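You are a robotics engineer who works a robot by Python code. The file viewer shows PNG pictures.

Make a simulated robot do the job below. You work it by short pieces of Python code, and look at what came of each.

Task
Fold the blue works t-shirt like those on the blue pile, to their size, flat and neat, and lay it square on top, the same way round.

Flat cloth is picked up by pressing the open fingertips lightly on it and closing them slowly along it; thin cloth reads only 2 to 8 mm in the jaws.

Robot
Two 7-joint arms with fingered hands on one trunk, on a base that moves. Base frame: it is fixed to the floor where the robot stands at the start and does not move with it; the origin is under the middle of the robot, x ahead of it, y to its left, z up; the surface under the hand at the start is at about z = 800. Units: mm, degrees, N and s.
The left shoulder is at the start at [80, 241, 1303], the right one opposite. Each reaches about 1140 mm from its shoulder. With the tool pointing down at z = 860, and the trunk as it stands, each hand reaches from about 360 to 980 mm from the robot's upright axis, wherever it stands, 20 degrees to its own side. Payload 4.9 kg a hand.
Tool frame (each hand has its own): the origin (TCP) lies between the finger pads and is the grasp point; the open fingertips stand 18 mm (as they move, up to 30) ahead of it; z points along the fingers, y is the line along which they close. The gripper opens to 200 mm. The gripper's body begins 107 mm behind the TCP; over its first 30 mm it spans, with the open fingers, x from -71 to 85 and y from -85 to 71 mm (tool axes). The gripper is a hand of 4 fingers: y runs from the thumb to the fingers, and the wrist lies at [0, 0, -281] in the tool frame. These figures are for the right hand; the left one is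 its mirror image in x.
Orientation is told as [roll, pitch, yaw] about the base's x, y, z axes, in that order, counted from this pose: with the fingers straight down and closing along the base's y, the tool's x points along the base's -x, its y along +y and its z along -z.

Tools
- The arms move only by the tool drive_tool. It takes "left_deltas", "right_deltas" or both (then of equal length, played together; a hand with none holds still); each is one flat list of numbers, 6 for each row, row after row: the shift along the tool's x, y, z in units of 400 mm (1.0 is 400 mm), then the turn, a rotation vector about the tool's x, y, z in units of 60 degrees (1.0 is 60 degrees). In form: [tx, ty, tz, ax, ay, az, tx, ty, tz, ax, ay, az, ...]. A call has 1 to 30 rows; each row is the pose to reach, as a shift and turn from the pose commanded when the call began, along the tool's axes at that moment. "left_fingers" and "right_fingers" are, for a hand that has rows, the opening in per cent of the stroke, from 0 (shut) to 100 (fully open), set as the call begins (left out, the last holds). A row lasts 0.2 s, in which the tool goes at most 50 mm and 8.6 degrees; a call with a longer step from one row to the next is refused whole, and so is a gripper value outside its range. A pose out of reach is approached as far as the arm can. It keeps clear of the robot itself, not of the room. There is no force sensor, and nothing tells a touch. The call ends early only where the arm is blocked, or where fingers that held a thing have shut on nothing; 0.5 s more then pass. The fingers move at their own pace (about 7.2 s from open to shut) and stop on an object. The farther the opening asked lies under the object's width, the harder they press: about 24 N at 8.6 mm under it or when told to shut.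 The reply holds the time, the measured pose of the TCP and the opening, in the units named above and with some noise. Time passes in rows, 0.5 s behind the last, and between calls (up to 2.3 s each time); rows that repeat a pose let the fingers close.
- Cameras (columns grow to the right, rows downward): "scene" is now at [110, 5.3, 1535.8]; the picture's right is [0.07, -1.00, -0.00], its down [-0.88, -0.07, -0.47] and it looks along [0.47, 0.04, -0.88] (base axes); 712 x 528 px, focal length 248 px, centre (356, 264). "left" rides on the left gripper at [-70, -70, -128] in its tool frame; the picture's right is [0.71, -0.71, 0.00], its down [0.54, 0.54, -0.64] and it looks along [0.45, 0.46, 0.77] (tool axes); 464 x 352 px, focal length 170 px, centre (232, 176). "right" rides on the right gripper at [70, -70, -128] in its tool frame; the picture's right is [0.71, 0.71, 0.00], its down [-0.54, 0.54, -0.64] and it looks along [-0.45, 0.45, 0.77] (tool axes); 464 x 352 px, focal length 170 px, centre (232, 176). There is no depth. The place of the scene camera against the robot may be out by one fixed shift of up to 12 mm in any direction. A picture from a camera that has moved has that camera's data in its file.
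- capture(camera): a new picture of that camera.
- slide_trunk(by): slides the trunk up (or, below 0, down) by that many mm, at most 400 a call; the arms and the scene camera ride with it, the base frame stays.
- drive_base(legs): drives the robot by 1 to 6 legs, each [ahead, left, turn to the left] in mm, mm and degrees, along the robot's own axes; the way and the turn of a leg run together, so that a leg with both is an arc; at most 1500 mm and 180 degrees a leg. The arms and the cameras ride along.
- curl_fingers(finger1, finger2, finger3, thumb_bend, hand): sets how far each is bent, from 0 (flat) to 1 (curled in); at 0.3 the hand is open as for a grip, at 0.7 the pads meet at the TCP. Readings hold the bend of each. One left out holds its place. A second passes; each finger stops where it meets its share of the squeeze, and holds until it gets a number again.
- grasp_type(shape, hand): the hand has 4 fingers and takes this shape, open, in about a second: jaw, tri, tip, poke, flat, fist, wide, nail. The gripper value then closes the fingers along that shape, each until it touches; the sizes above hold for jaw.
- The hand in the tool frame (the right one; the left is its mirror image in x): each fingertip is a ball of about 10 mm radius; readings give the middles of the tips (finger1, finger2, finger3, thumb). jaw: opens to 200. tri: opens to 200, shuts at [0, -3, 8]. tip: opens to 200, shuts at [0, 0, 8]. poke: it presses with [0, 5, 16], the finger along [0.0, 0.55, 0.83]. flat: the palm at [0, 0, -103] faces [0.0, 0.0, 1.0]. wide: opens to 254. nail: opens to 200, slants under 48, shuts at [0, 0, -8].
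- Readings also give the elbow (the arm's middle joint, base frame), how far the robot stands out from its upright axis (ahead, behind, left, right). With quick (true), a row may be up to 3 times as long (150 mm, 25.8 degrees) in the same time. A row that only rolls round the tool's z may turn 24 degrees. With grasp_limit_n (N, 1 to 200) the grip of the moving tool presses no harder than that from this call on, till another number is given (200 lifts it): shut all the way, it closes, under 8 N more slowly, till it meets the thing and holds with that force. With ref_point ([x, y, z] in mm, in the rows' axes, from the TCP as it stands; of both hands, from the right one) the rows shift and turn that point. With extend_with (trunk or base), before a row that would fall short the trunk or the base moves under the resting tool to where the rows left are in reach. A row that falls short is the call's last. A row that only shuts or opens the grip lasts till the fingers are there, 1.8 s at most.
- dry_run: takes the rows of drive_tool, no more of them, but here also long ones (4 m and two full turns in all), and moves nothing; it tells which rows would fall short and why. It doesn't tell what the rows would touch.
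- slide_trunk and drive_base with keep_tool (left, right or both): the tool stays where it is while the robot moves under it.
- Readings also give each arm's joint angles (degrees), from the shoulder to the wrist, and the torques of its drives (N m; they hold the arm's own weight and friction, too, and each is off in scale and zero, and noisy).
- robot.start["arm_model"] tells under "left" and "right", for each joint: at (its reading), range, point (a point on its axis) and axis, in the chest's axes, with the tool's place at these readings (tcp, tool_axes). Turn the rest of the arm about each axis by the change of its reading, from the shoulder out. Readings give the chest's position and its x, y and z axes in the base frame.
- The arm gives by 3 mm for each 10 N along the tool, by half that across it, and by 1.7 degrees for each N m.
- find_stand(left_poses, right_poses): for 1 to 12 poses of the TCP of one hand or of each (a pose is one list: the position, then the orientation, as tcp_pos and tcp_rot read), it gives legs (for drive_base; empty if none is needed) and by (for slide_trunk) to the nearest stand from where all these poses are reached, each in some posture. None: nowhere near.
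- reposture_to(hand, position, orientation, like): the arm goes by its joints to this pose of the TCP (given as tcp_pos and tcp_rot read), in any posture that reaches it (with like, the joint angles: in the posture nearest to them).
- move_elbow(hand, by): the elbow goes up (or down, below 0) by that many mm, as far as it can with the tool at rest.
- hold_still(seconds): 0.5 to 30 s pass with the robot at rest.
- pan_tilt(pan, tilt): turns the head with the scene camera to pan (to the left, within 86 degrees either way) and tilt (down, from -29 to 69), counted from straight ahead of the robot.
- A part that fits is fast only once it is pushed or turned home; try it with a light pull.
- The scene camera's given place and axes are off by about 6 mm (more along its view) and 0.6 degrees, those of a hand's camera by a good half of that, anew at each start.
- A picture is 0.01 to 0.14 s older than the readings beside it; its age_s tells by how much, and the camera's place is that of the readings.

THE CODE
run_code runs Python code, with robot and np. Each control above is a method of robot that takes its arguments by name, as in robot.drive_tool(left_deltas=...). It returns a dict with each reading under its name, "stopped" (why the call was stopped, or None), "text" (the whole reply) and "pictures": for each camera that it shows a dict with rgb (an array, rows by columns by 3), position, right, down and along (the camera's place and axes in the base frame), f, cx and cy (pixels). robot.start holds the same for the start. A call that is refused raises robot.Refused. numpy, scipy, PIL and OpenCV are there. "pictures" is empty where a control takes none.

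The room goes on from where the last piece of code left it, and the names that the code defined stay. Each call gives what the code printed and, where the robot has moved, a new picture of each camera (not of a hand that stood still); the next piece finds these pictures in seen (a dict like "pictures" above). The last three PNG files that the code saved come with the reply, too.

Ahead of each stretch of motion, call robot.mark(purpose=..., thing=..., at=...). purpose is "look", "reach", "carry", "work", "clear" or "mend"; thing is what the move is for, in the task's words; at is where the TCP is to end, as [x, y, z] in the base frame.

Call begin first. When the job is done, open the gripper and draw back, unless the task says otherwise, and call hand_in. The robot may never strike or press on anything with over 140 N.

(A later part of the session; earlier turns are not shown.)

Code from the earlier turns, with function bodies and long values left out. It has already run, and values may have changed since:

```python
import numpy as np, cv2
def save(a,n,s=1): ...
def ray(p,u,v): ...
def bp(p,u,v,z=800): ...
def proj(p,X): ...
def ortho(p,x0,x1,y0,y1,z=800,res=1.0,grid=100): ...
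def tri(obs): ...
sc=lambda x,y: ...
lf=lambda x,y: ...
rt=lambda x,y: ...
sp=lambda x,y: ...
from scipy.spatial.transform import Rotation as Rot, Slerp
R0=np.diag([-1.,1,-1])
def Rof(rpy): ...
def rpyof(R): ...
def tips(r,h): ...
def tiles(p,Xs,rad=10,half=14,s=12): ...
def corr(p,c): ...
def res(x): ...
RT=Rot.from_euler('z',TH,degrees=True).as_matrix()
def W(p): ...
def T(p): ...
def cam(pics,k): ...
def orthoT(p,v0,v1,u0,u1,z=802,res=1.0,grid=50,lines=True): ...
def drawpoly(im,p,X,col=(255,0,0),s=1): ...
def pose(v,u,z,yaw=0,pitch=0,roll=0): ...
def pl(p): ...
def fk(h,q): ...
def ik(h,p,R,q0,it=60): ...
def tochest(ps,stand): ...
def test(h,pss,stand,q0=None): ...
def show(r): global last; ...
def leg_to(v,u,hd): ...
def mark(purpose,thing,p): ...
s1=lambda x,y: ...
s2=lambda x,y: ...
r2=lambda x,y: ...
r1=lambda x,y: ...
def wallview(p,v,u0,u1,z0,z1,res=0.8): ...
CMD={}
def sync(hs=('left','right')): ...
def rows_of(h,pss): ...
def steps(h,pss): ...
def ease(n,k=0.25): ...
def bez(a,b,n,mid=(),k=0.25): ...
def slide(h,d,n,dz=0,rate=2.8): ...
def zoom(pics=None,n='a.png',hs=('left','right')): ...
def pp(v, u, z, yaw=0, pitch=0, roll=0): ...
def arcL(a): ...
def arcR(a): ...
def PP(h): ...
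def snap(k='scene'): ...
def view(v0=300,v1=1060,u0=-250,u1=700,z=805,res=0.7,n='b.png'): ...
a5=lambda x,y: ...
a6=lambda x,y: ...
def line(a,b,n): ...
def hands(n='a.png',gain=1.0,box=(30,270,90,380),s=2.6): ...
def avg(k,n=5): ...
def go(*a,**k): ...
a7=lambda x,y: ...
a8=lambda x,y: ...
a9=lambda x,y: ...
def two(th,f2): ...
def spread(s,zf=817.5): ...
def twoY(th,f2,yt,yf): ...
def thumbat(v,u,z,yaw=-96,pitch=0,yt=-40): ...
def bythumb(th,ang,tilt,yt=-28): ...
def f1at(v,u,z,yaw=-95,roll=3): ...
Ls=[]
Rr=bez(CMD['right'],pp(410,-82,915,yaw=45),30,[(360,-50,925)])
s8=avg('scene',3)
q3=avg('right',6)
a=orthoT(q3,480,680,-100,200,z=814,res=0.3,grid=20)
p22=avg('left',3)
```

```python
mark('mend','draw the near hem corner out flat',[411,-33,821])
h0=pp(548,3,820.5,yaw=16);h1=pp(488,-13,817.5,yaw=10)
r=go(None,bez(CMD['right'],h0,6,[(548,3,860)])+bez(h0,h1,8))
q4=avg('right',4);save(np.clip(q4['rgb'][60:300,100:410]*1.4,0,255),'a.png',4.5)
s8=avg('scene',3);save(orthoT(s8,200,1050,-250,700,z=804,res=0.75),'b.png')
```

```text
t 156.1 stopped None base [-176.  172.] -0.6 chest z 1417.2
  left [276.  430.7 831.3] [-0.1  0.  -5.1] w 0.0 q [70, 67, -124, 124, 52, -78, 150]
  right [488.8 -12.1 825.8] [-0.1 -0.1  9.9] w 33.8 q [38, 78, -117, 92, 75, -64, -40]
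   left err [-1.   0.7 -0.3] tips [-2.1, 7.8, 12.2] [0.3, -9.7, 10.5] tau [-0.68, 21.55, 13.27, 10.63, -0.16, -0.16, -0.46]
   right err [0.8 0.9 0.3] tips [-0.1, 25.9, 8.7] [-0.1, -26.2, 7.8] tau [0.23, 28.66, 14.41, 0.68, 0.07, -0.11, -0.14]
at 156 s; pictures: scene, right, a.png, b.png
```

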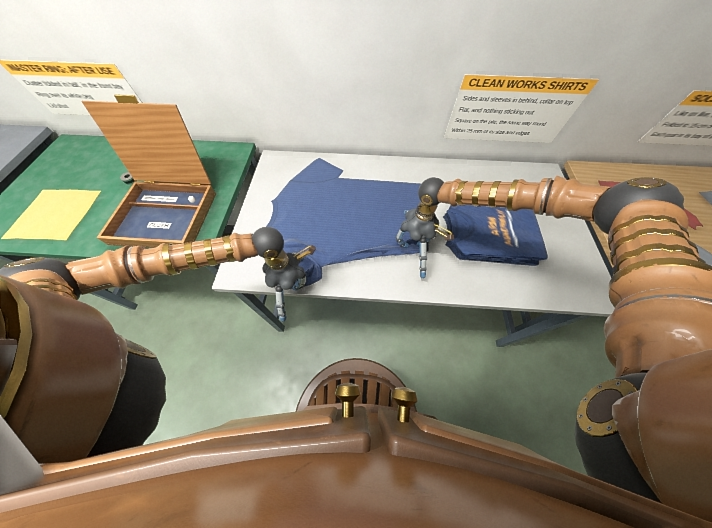

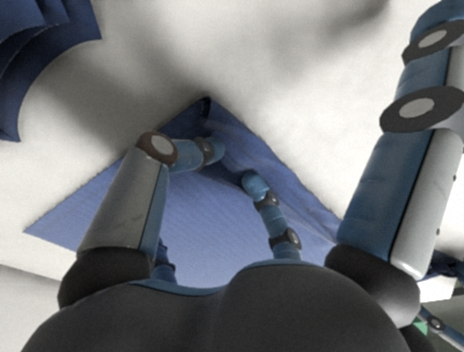

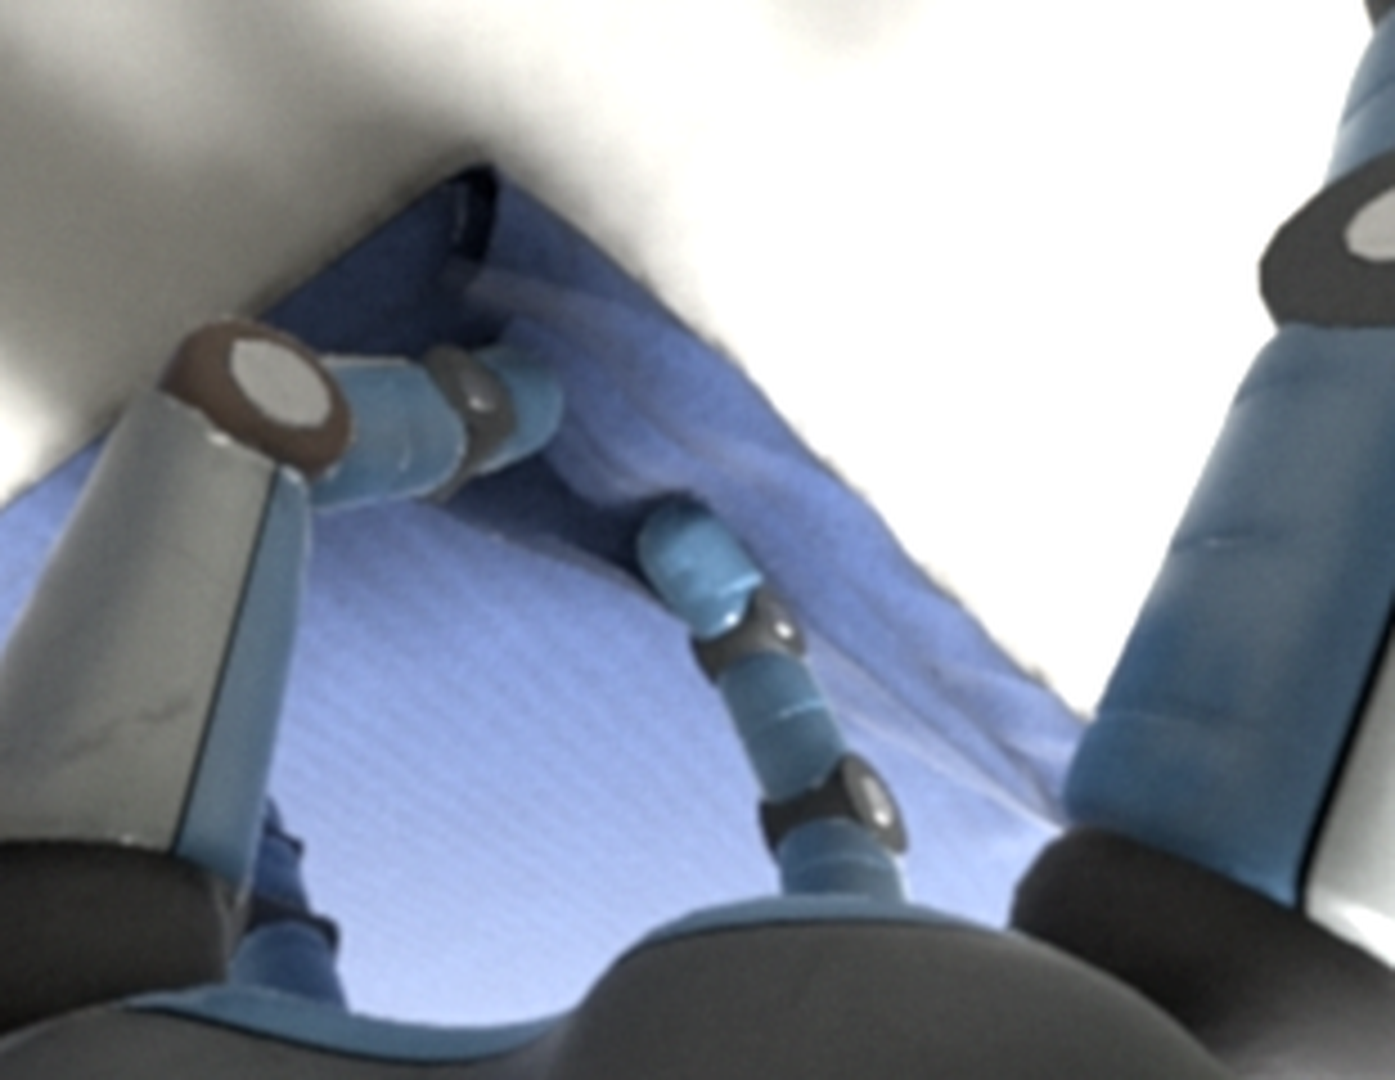

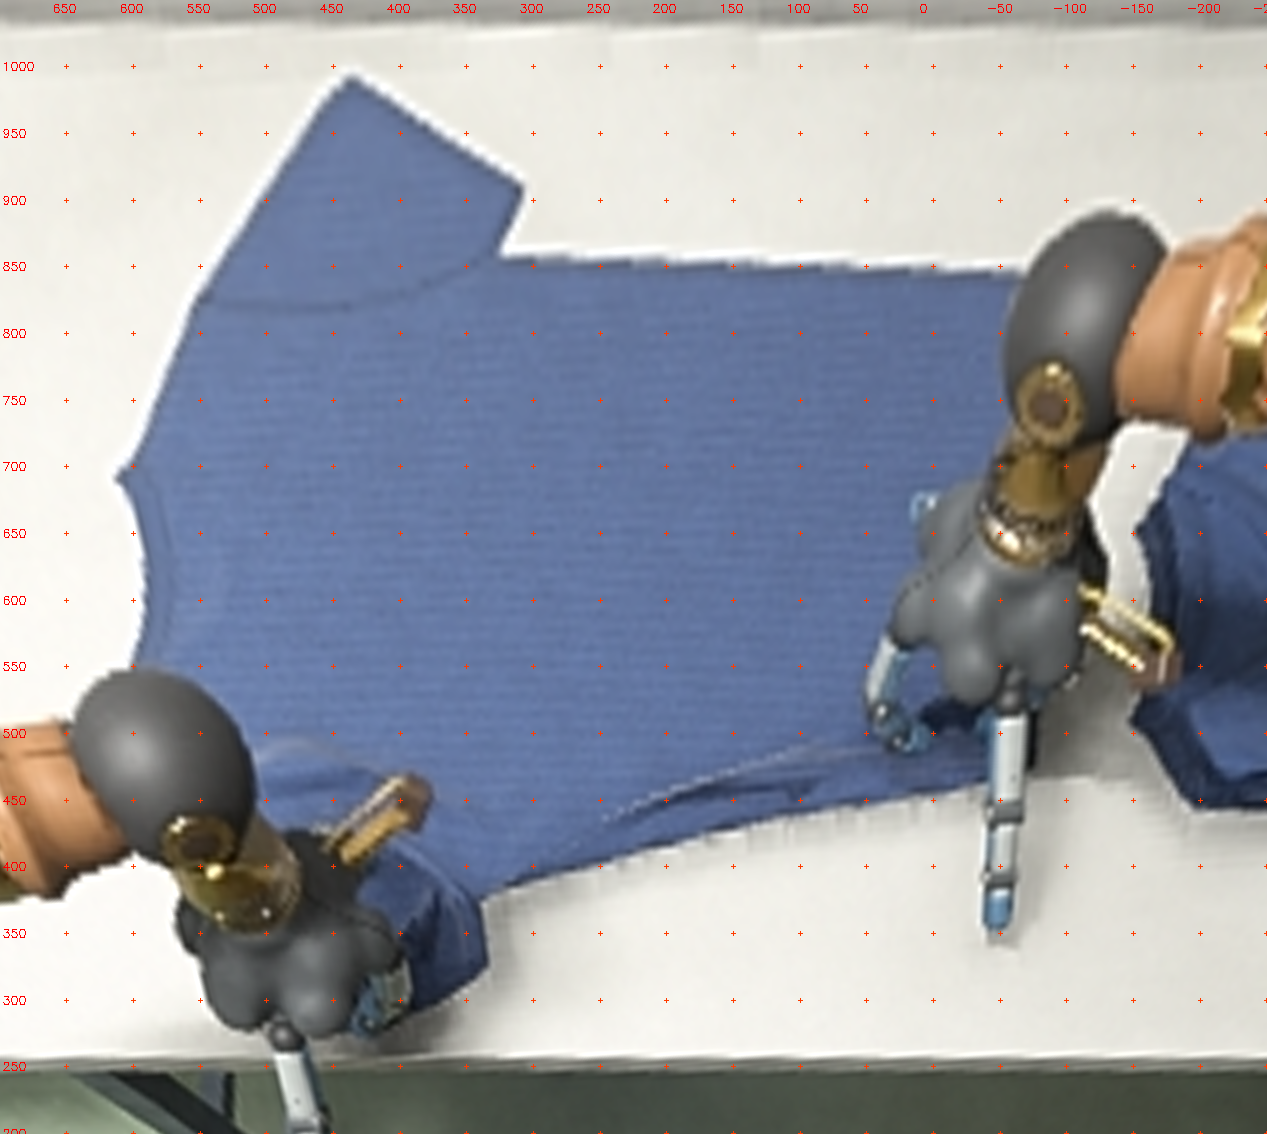

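```python
def bythumb2(th,yaw,tilt,yt=-110,roll=0):
    # thumb tip at th; tilt>0 raises finger2; roll about the closing axis
    R=RT@Rot.from_euler('z',yaw,degrees=True).as_matrix()@Rot.from_euler('x',tilt,degrees=True).as_matrix()@Rot.from_euler('y',roll,degrees=True).as_matrix()@R0
    return W(th)-R@[0,yt,8],R
upR=(CMD['right'][0]+[0,0,45],CMD['right'][1])
r=go(None,bez(CMD['right'],upR,4))
r=robot.curl_fingers(thumb_bend=0.3,finger2=0.7,finger1=0,finger3=0,hand='right')
pD=bythumb2([603,-4,850],85,3.1,roll=3)
for nm,x in dict(f1=[146,0,-13],f2=[0,10,8],f3=[-146,0,-13],th=[0,-110,8]).items():print(nm,T(pD[0]+pD[1]@x).round())
r=go(None,bez(CMD['right'],pD,12))
print(r['right_fingertips'],r['right_bend'])
q5=avg('right',5);save(np.clip(q5['rgb'][20:300,60:410]*1.4,0,255),'a.png',4)
save(np.clip(np.vstack([orthoT(q,420,600,-100,260,z=814,res=0.33,grid=20) for q in (q4,q5)])*1.4,0,255),'b.png')
```

```text
t 157.4 stopped None base [-176.  172.] -0.6 chest z 1417.9
  left [276.1 430.5 831.3] [-0.1  0.  -5.1] w 0.0 q [70, 67, -124, 124, 52, -78, 150]
  right [488.5 -12.2 870.2] [-0.1  0.  10. ] w 34.6 q [39, 81, -116, 96, 77, -66, -39]
   left err [-0.9  0.5 -0.3] tips [-2.1, 7.8, 12.2] [0.3, -9.7, 10.5] tau [-0.58, 21.89, 13.11, 11.83, -0.04, -0.23, -0.35]
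   right err [ 0.5  0.8 -0.3] tips [-0.1, 25.9, 8.7] [-0.6, -27.4, 7.7] tau [0.41, 29.98, 15.15, 1.15, 0.02, -0.05, -0.01]
f1 [ 483. -139.  885.]
f2 [484.   6. 856.]
f3 [507. 152. 869.]
th [603.  -4. 850.]
t 161.4 stopped None base [-176.  172.] -0.6 chest z 1418.1
  left [275.9 430.8 831.1] [-0.1  0.  -5.1] w 0.0 q [70, 67, -124, 124, 51, -78, 150]
  right [494.5   7.  863.8] [ 3.2  3.  85.1] w 168.0 q [32, 83, -118, 90, 84, -66, -115]
   left err [-1.   0.8 -0.5] tips [-2.1, 7.8, 12.2] [0.3, -9.7, 10.5] tau [-0.17, 21.27, 12.93, 10.92, -0.03, -0.18, -0.33]
   right err [ 0.4  1.  -0.1] tips [-0.5, 10.3, 7.6] [0.1, -116.0, 7.2] tau [1.27, 31.03, 14.87, -0.34, 0.01, -0.06, 0.01]
[[139.5, 0.1, -10.0], [-0.5, 10.3, 7.6], [-153.2, -0.5, -20.9], [0.1, -116.0, 7.2]] [0.0, 0.7, 0.0, 0.31]
at 161 s; pictures: scene, right, a.png, b.png
```

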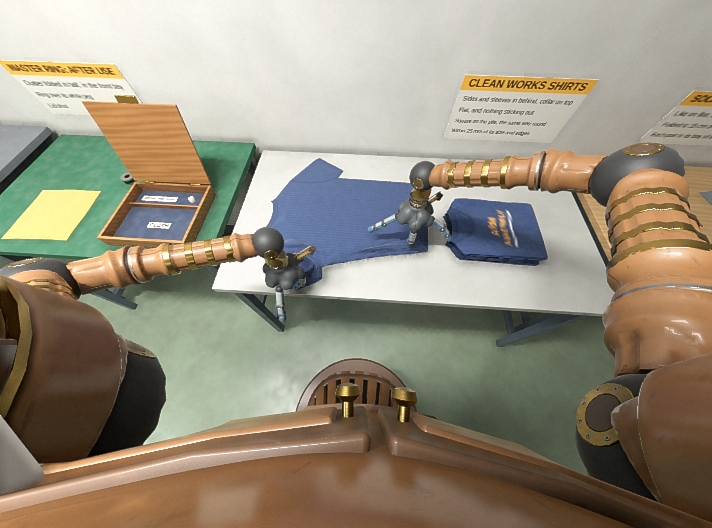

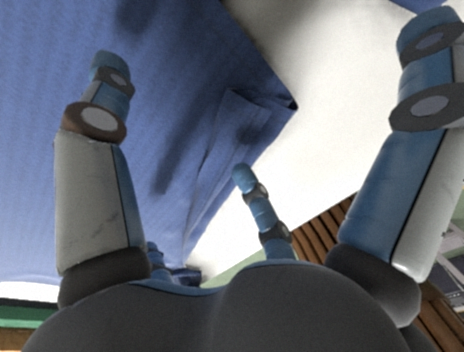

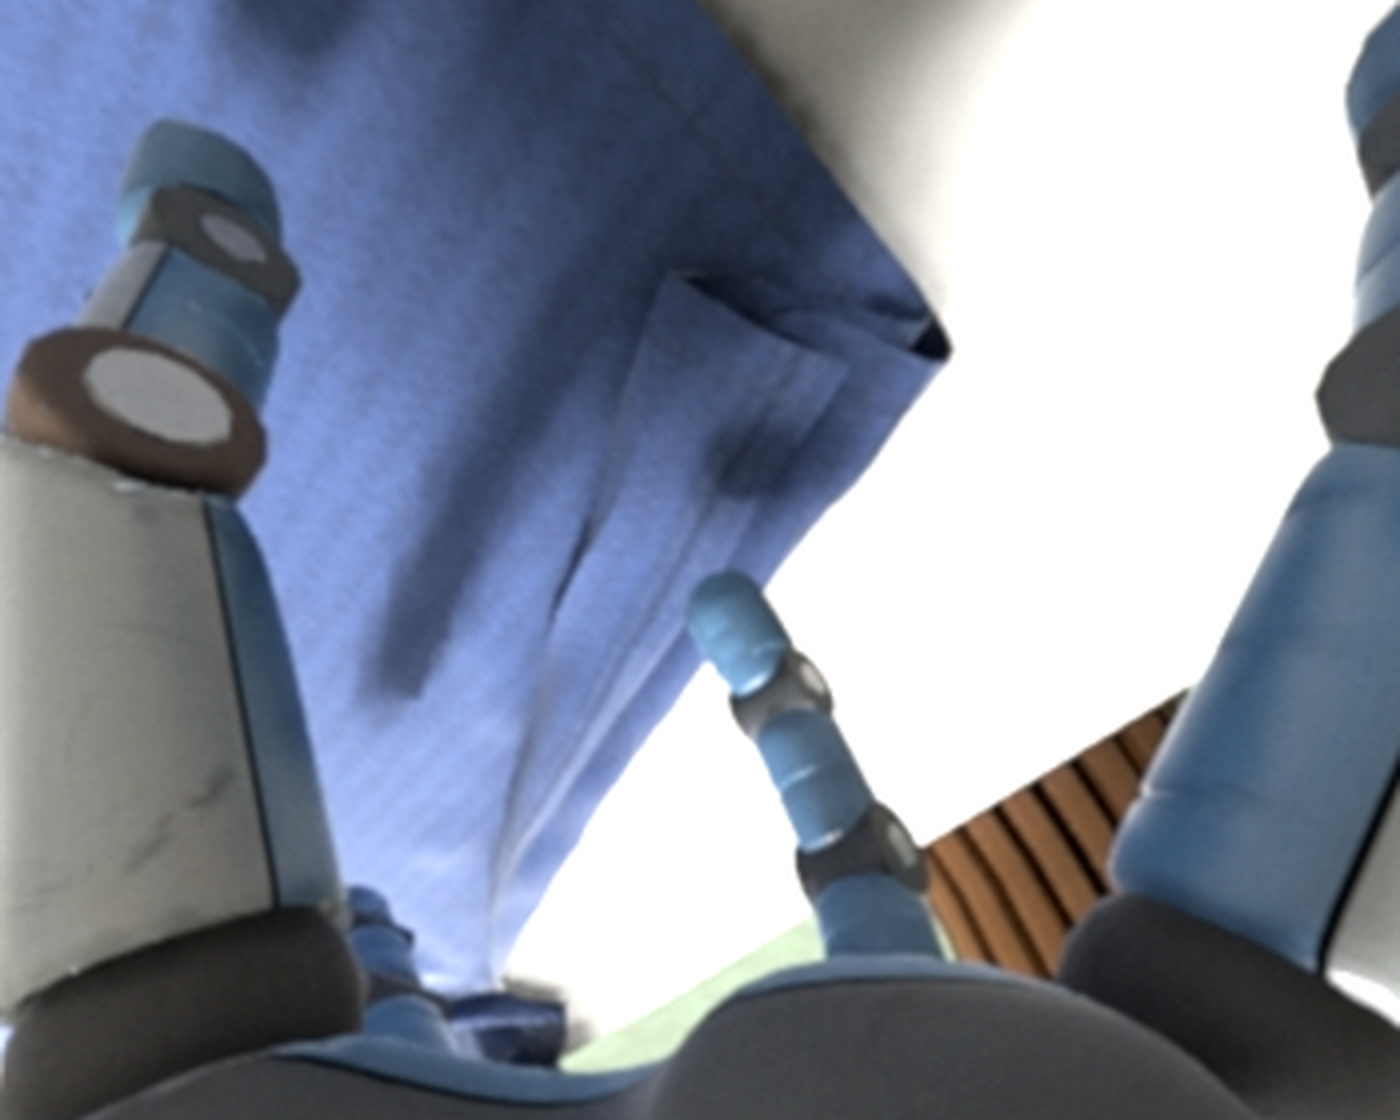

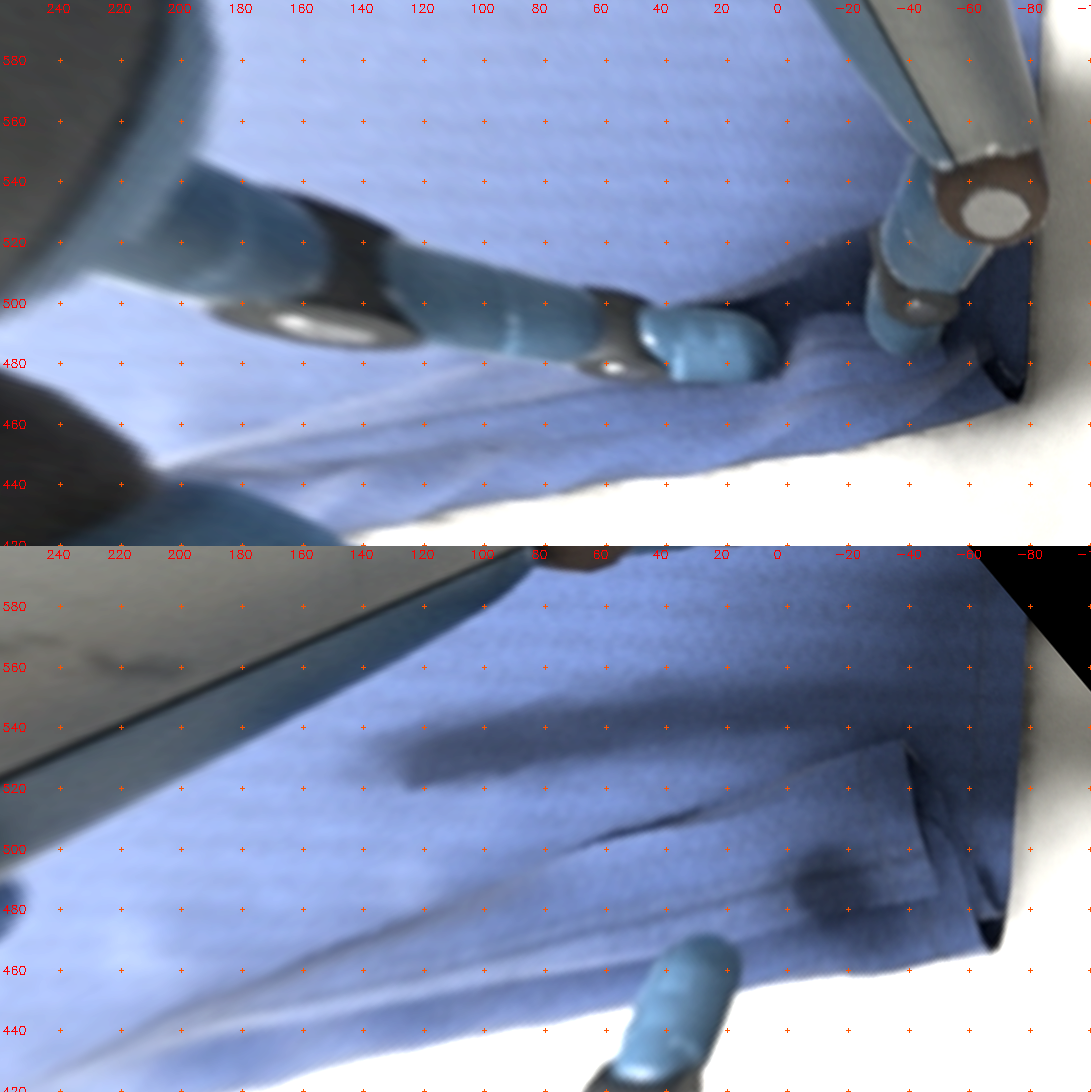

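```python
pD=bythumb2([612,-11,810.5],85,3.2,yt=-116,roll=3)
r=go(None,bez(CMD['right'],pD,5))
print(T(tips(r,'right')).round(1))
ims=[]
for b in (0.59,0.49):
    r=robot.curl_fingers(finger2=b,hand='right');print(T(tips(r,'right'))[[1,3]].round(1))
    ims.append(np.clip(snap('right')['rgb'][50:270,140:360]*1.4,0,255))
show(r);save(np.hstack(ims),'a.png',3.4)
```

```text
t 162.8 stopped None base [-176.  172.] -0.6 chest z 1418.1
  left [276.  430.7 831.3] [-0.1  0.  -5.1] w 0.0 q [70, 67, -124, 124, 51, -78, 150]
  right [4.977e+02 7.000e-01 8.249e+02] [ 3.3  3.  85. ] w 168.0 q [32, 80, -120, 86, 82, -64, -116]
   left err [-1.   0.7 -0.3] tips [-2.1, 7.8, 12.2] [0.3, -9.7, 10.5] tau [-1.22, 21.29, 12.9, 11.5, -0.09, -0.24, -0.38]
   right err [ 0.6  1.2 -0.1] tips [-0.5, 10.3, 7.6] [0.1, -116.0, 7.2] tau [0.75, 31.21, 14.42, -0.16, -0.28, 0.04, 0.05]
[[ 485.9 -137.6  842.2]
 [ 487.     1.8  817.9]
 [ 513.   154.   837.7]
 [ 612.6  -10.3  811.1]]
[[472.6   2.9 820. ]
 [612.9 -10.4 811.4]]
[[436.8   6.1 819. ]
 [612.8 -10.3 811.3]]
t 165.8 stopped None base [-176.  172.] -0.6 chest z 1418.1
  left [276.  430.7 831.2] [-0.1  0.  -5.1] w 0.0 q [70, 67, -124, 124, 52, -78, 150]
  right [4.979e+02 7.000e-01 8.249e+02] [ 3.2  3.  84.9] w 168.0 q [32, 80, -120, 86, 82, -64, -116]
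at 166 s; pictures: scene, right, a.png
```

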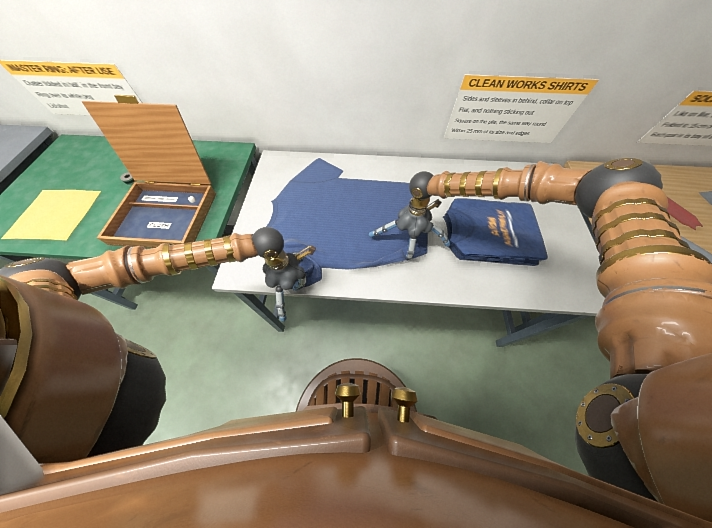

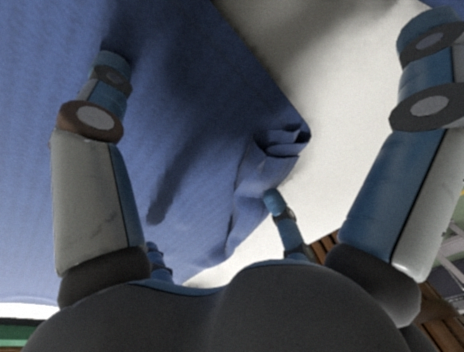

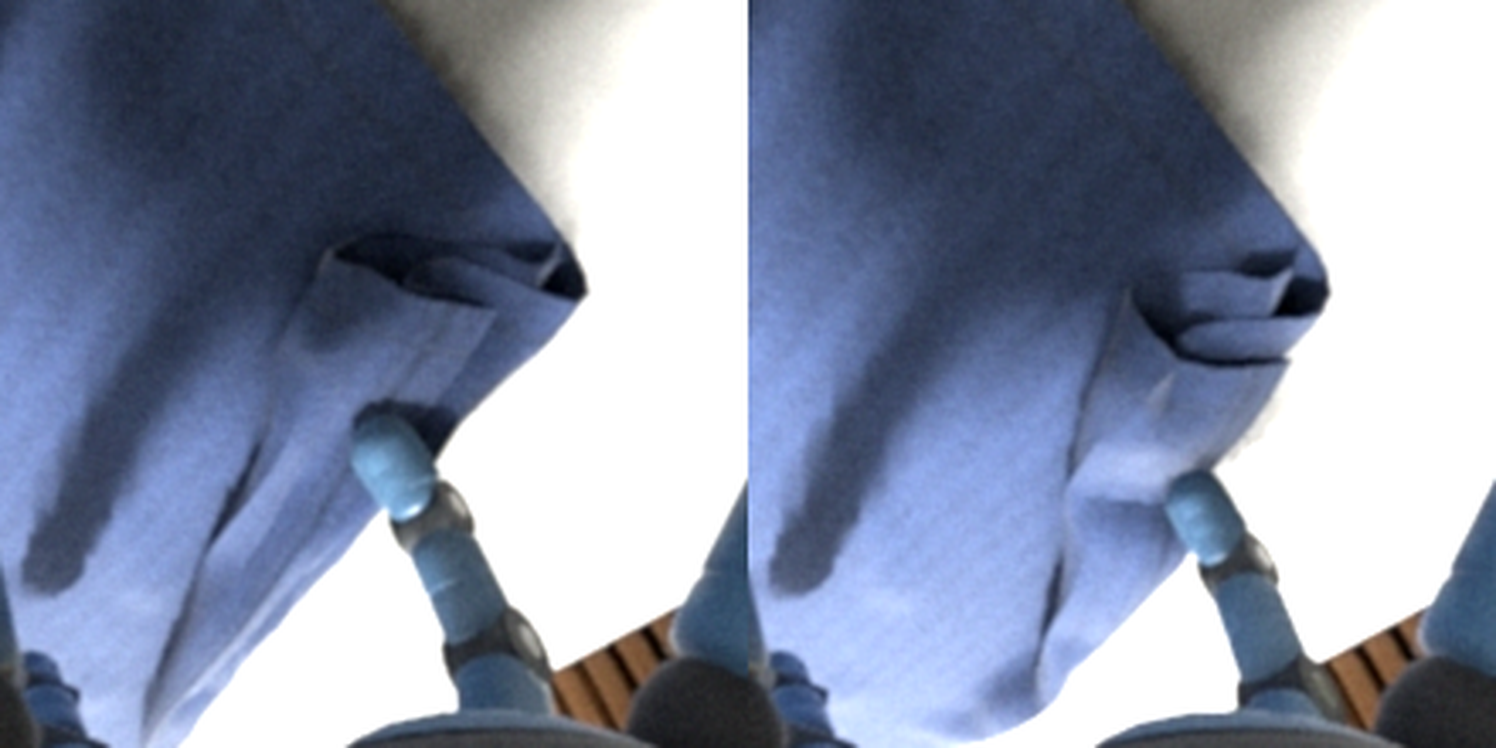

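```python
pE=bythumb2([612,-11,810],85,1.1,yt=-116,roll=3)
r=go(None,line(CMD['right'],pE,2))
ims=[]
for b in (0.39,0.29):
    r=robot.curl_fingers(finger2=b,hand='right');print(T(tips(r,'right'))[[1,3]].round(1))
    ims.append(np.clip(snap('right')['rgb'][50:270,170:390]*1.4,0,255))
show(r);save(np.hstack(ims),'a.png',3.4)
s8=avg('scene',3);save(orthoT(s8,200,1050,-250,700,z=804,res=0.75),'b.png')
```

```text
t 166.9 stopped None base [-176.  172.] -0.6 chest z 1418.4
  left [276.  430.9 831.4] [-0.1  0.  -5.1] w 0.0 q [70, 67, -124, 124, 52, -78, 150]
  right [4.973e+02 6.000e-01 8.210e+02] [ 1.3  2.9 84.9] w 167.3 q [32, 80, -121, 87, 80, -62, -114]
   left err [-0.9  0.9 -0.2] tips [-2.1, 7.8, 12.2] [0.3, -9.7, 10.5] tau [-1.47, 20.69, 12.79, 10.97, -0.09, -0.08, -0.46]
   right err [0.7 1.  0.8] tips [0.2, 62.0, 7.6] [0.1, -115.3, 7.8] tau [-0.07, 28.97, 13.87, -0.82, 0.09, 0.08, -0.01]
[[410.6   7.8 814. ]
 [609.4 -10.9 810.4]]
[[391.8  10.2 814.6]
 [607.9  -9.8 810.7]]
t 169.6 stopped None base [-176.  172.] -0.6 chest z 1418.2
  left [276.  430.7 831.2] [-0.1  0.  -5.1] w 0.0 q [70, 67, -124, 124, 52, -78, 150]
  right [4.974e+02 5.000e-01 8.204e+02] [ 1.2  2.9 84.9] w 164.8 q [32, 80, -121, 87, 80, -62, -114]
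at 170 s; pictures: scene, right, a.png, b.png
```

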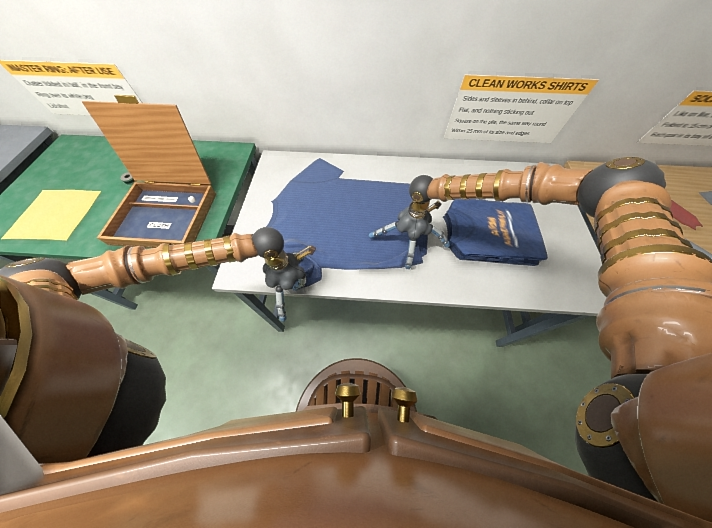

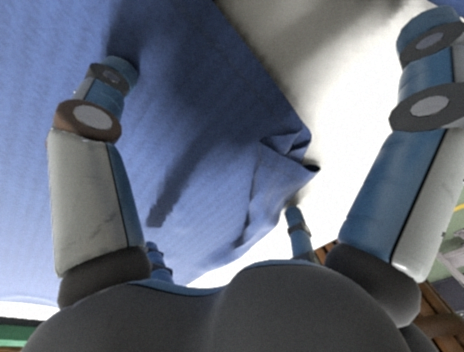

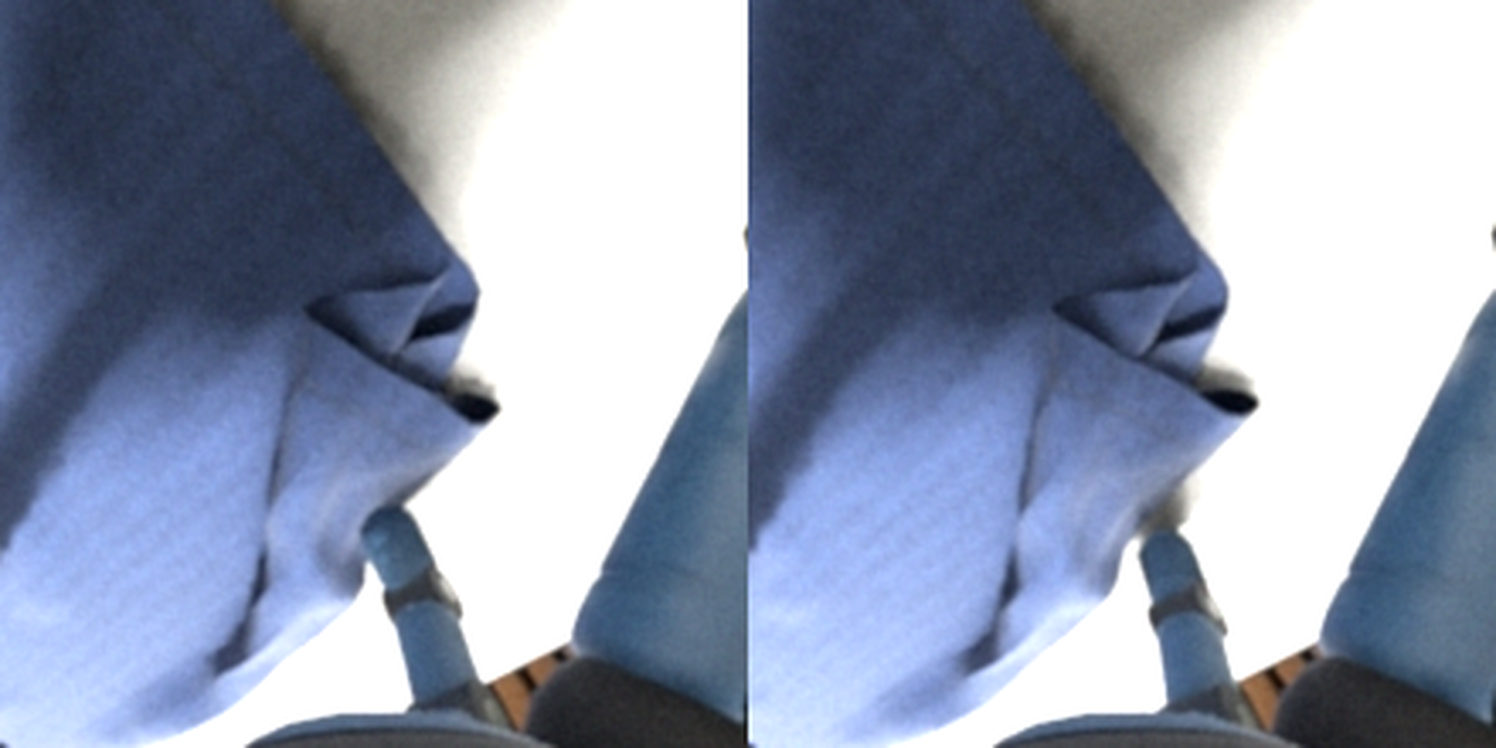

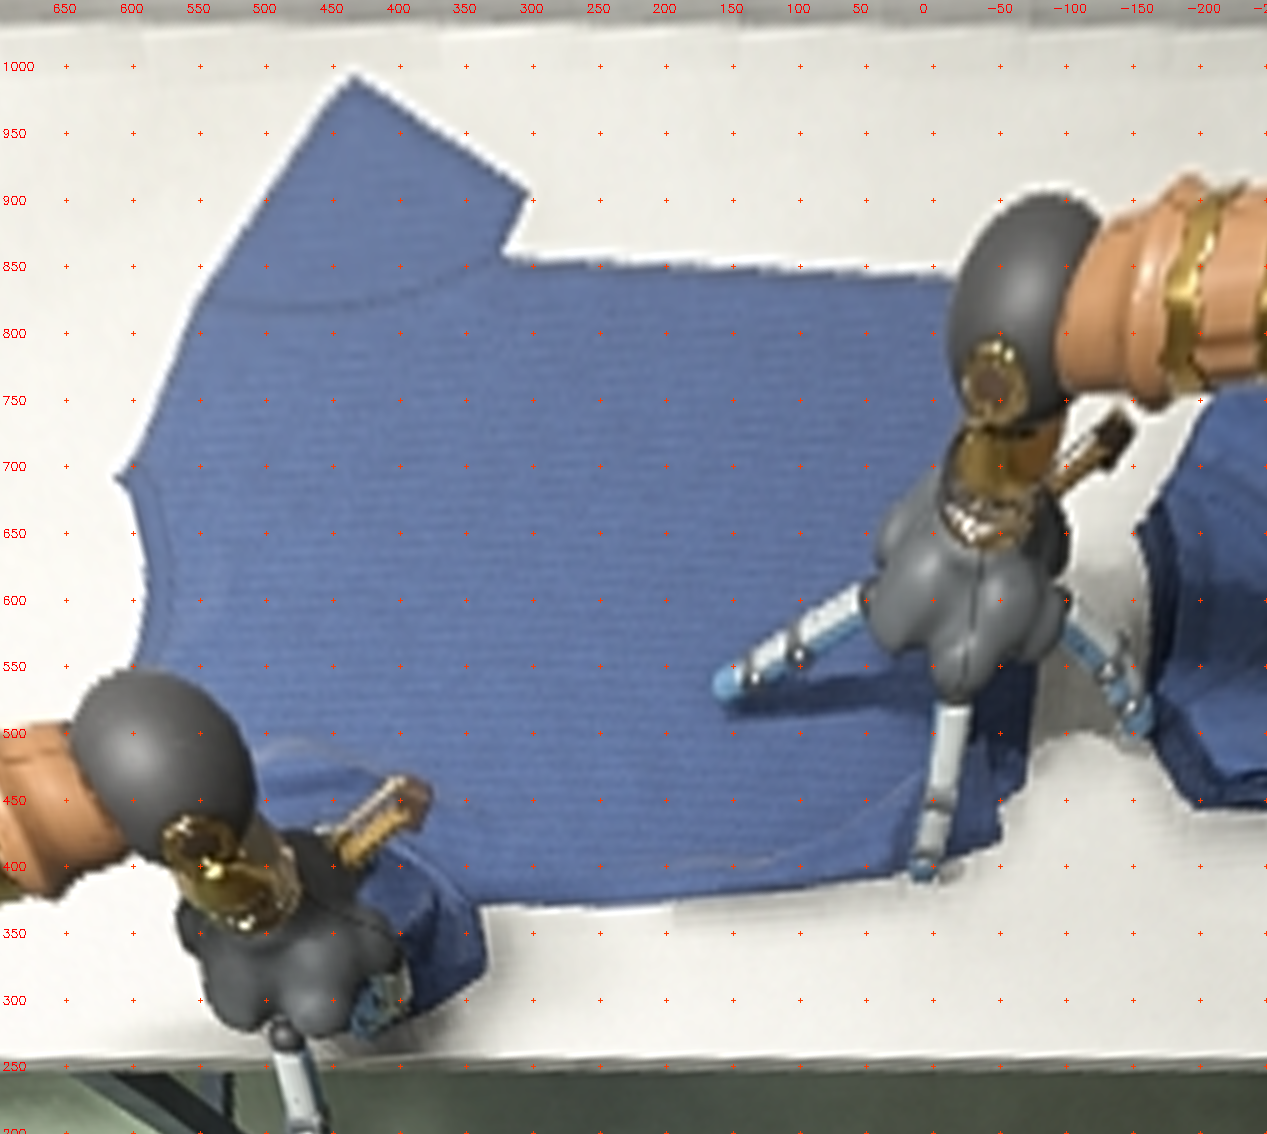

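```python
mark('reach','near hem corner of the t-shirt',[424,-33,855])
q6=avg('right',4)
r=go(None,bez(CMD['right'],(CMD['right'][0]+W([-8,-3,48]),CMD['right'][1]),4))
r=go(None,bez(CMD['right'],pp(424,-33,866,yaw=60),12),rf=34)
print(r['right_fingertips'],r['right_bend'])
q7=avg('right',5);save(np.clip(q7['rgb'][40:280,90:370]*1.4,0,255),'a.png',4.5)
save(np.clip(np.hstack([orthoT(q,340,540,-100,80,z=812,res=0.25,grid=20) for q in (q6,q7)])*1.4,0,255),'b.png')
```

```text
t 170.8 stopped None base [-176.  172.] -0.6 chest z 1416.4
  left [276.1 430.7 831.3] [-0.1  0.  -5.1] w 0.0 q [70, 67, -124, 124, 52, -78, 150]
  right [489.1  -2.5 868.2] [ 1.3  2.8 84.9] w 164.4 q [34, 84, -119, 93, 82, -64, -112]
   left err [-0.9  0.7 -0.3] tips [-2.1, 7.8, 12.2] [0.3, -9.7, 10.5] tau [-1.32, 21.38, 13.5, 10.26, 0.0, -0.19, -0.21]
   right err [ 0.4  1.  -0. ] tips [-0.4, 111.7, 6.3] [-0.1, -109.4, 7.8] tau [-0.1, 29.13, 14.64, -0.42, -0.09, -0.07, -0.03]
t 173.7 stopped None base [-176.  172.] -0.6 chest z 1417.3
  left [276.  430.4 831.4] [-0.1  0.  -5.1] w 0.0 q [70, 67, -124, 124, 52, -78, 150]
  right [424.5 -32.9 874.1] [-0.3  0.  60.2] w 38.2 q [44, 85, -120, 107, 74, -63, -82]
   left err [-1.   0.4 -0.2] tips [-2.1, 7.8, 12.2] [0.3, -9.7, 10.5] tau [-1.24, 21.71, 13.26, 10.44, 0.0, -0.3, -0.35]
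   right err [0.5 0.1 0.1] tips [0.0, 22.4, 7.0] [-0.1, -28.7, 6.5] tau [-0.1, 27.41, 15.12, 0.91, 0.05, 0.03, -0.16]
[[145.0, -0.1, -11.5], [0.0, 22.4, 7.0], [-145.7, -0.4, -12.9], [-0.1, -28.7, 6.5]] [0.0, 0.65, 0.0, 0.61]
at 174 s; pictures: scene, right, a.png, b.png
```

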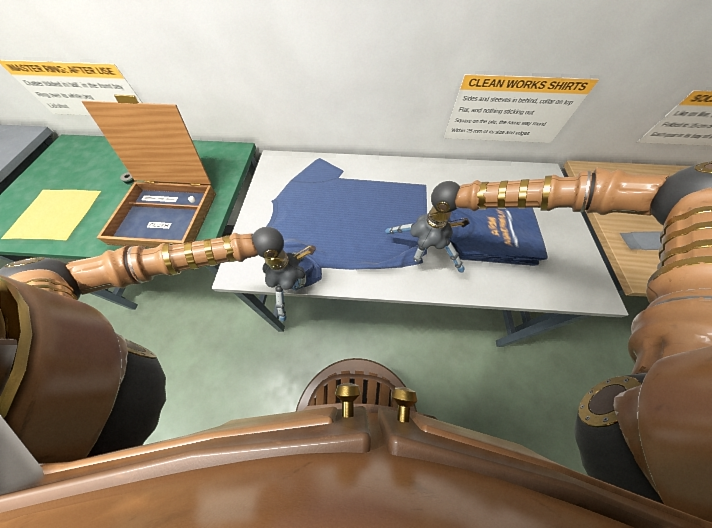

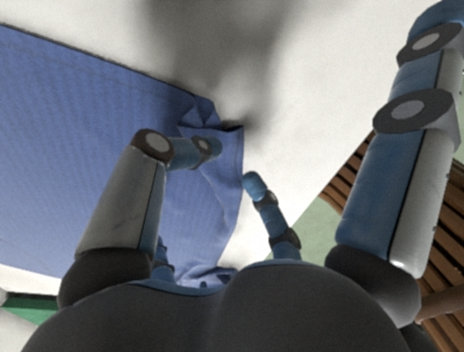

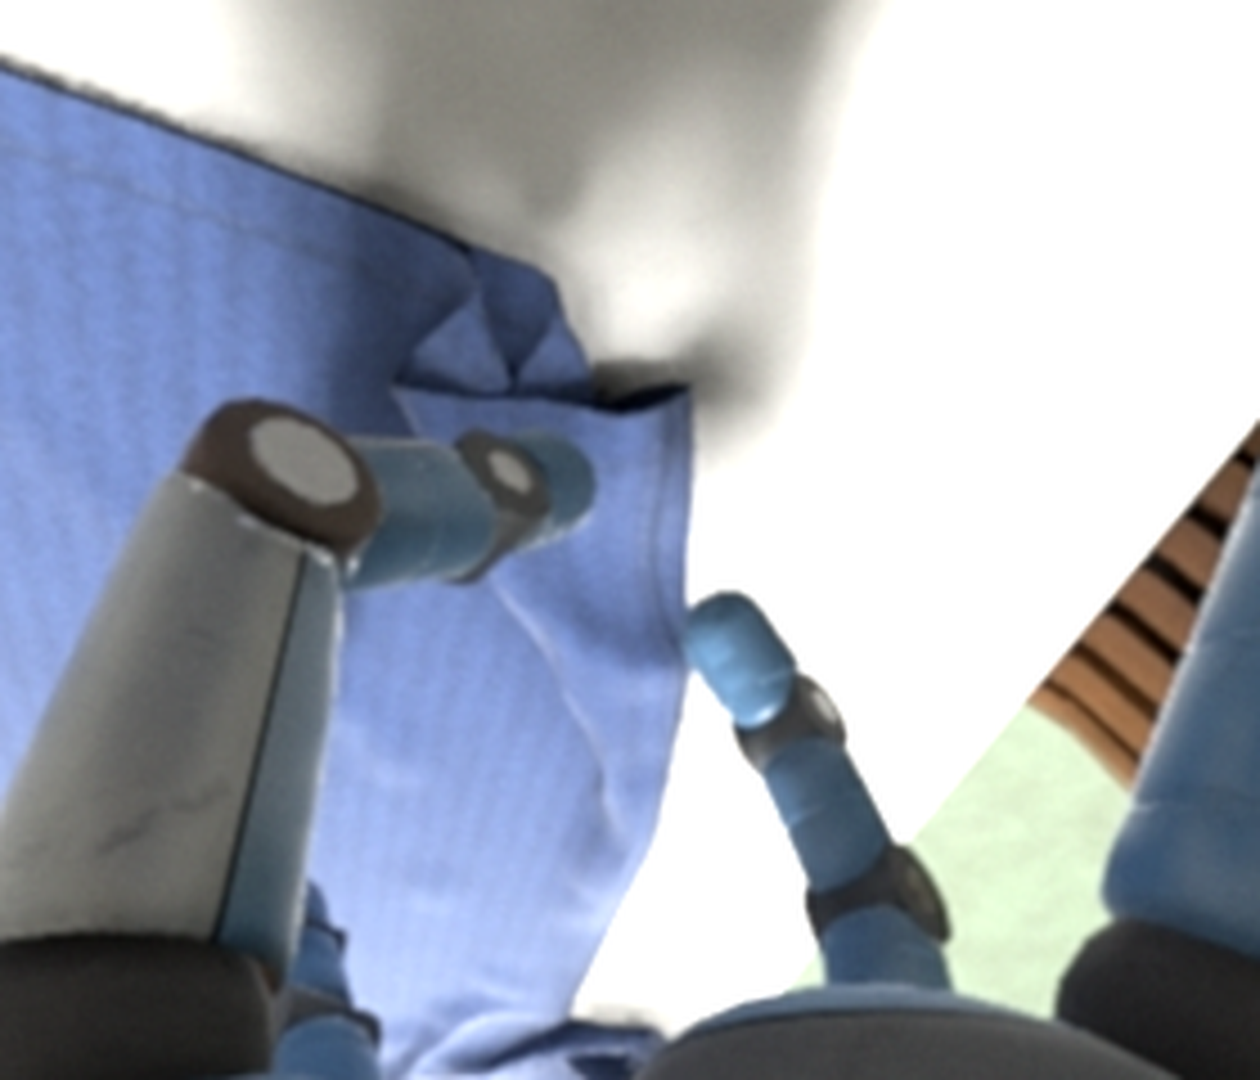

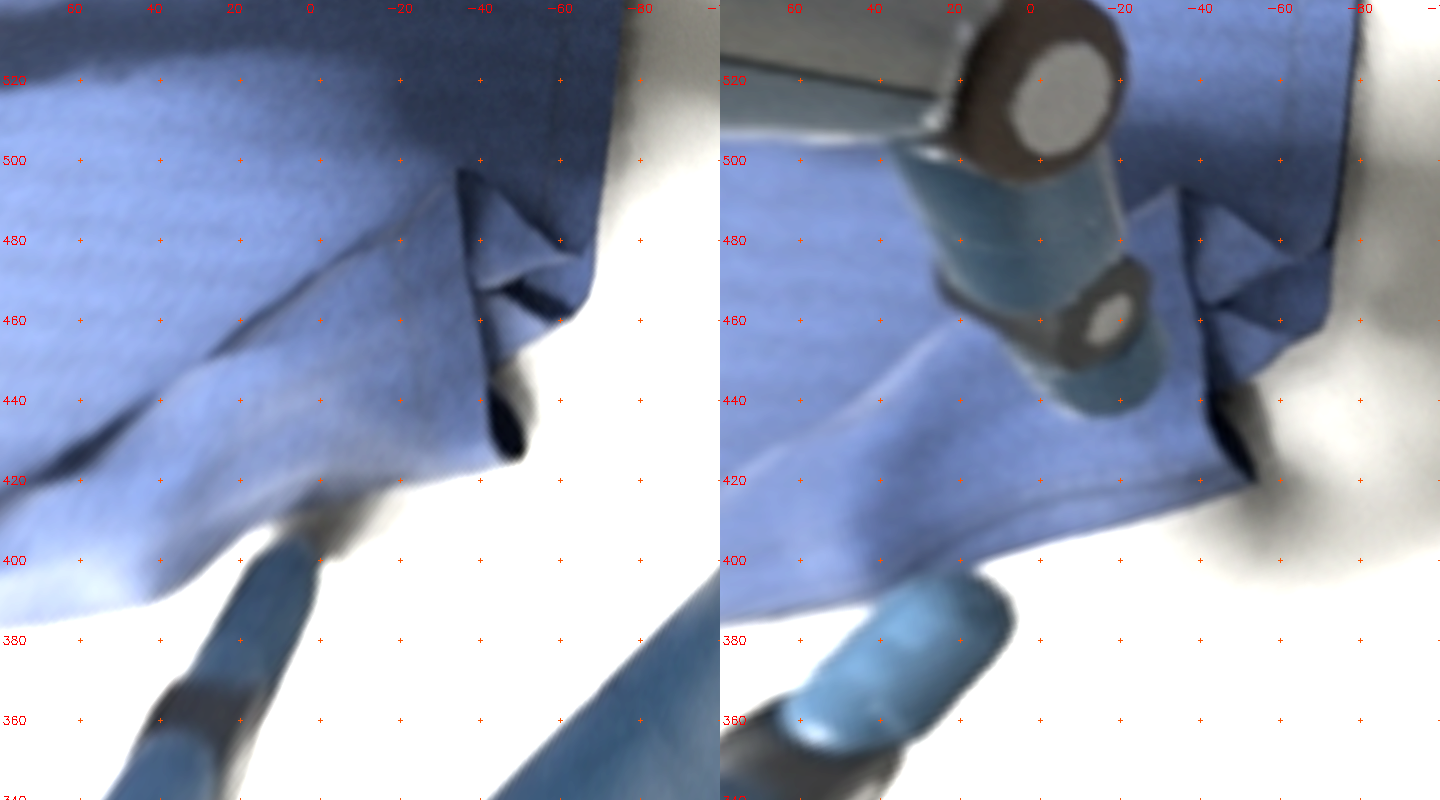

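```python
r=go(None,bez(CMD['right'],pp(424,-33,813,yaw=48),6))
a=np.clip(snap('right')['rgb'][70:250,140:320]*1.4,0,255)
r=go(None,[CMD['right']]*8,rf=0,grasp_limit_n=8)
b=np.clip(avg('right',3)['rgb'][70:250,140:320]*1.4,0,255)
print(r['right_fingertips'],r['right_bend']);save(np.hstack([a,b]),'a.png',4)
```

```text
t 175.2 stopped None base [-176.  172.] -0.6 chest z 1416.7
  left [276.1 430.4 831.3] [-0.1  0.  -5.1] w 0.0 q [70, 67, -124, 124, 52, -78, 150]
  right [424.4 -32.1 821. ] [ 0.1  0.3 48.1] w 32.5 q [43, 79, -122, 102, 71, -62, -71]
   left err [-0.8  0.4 -0.3] tips [-2.1, 7.8, 12.2] [0.3, -9.7, 10.5] tau [-0.85, 21.55, 12.73, 10.55, 0.0, -0.15, -0.32]
   right err [0.4 0.9 0. ] tips [0.1, 26.5, 8.0] [-0.2, -26.7, 7.8] tau [1.09, 28.07, 13.97, 1.93, -0.06, 0.12, 0.09]
t 178.5 stopped None base [-176.  172.] -0.6 chest z 1416.8
  left [275.9 430.6 831.3] [-0.1  0.  -5.1] w 0.0 q [70, 67, -124, 124, 52, -78, 150]
  right [424.1 -31.7 823.2] [ 0.2  0.2 48.1] w 0.0 q [43, 79, -122, 102, 71, -62, -71]
   left err [-1.   0.6 -0.3] tips [-2.1, 7.8, 12.2] [0.3, -9.7, 10.5] tau [-1.31, 21.15, 13.39, 10.63, 0.16, -0.15, -0.44]
   right err [0.1 1.3 2.2] tips [-1.1, 7.0, 11.9] [-0.2, -11.4, 10.7] tau [1.38, 25.98, 12.73, 0.31, -0.24, -0.04, -0.1]
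[[116.6, -0.6, 5.6], [-1.1, 7.0, 11.9], [-115.9, -0.3, 6.5], [-0.2, -11.4, 10.7]] [0.26, 0.68, 0.26, 0.7]
at 179 s; pictures: scene, right, a.png
```

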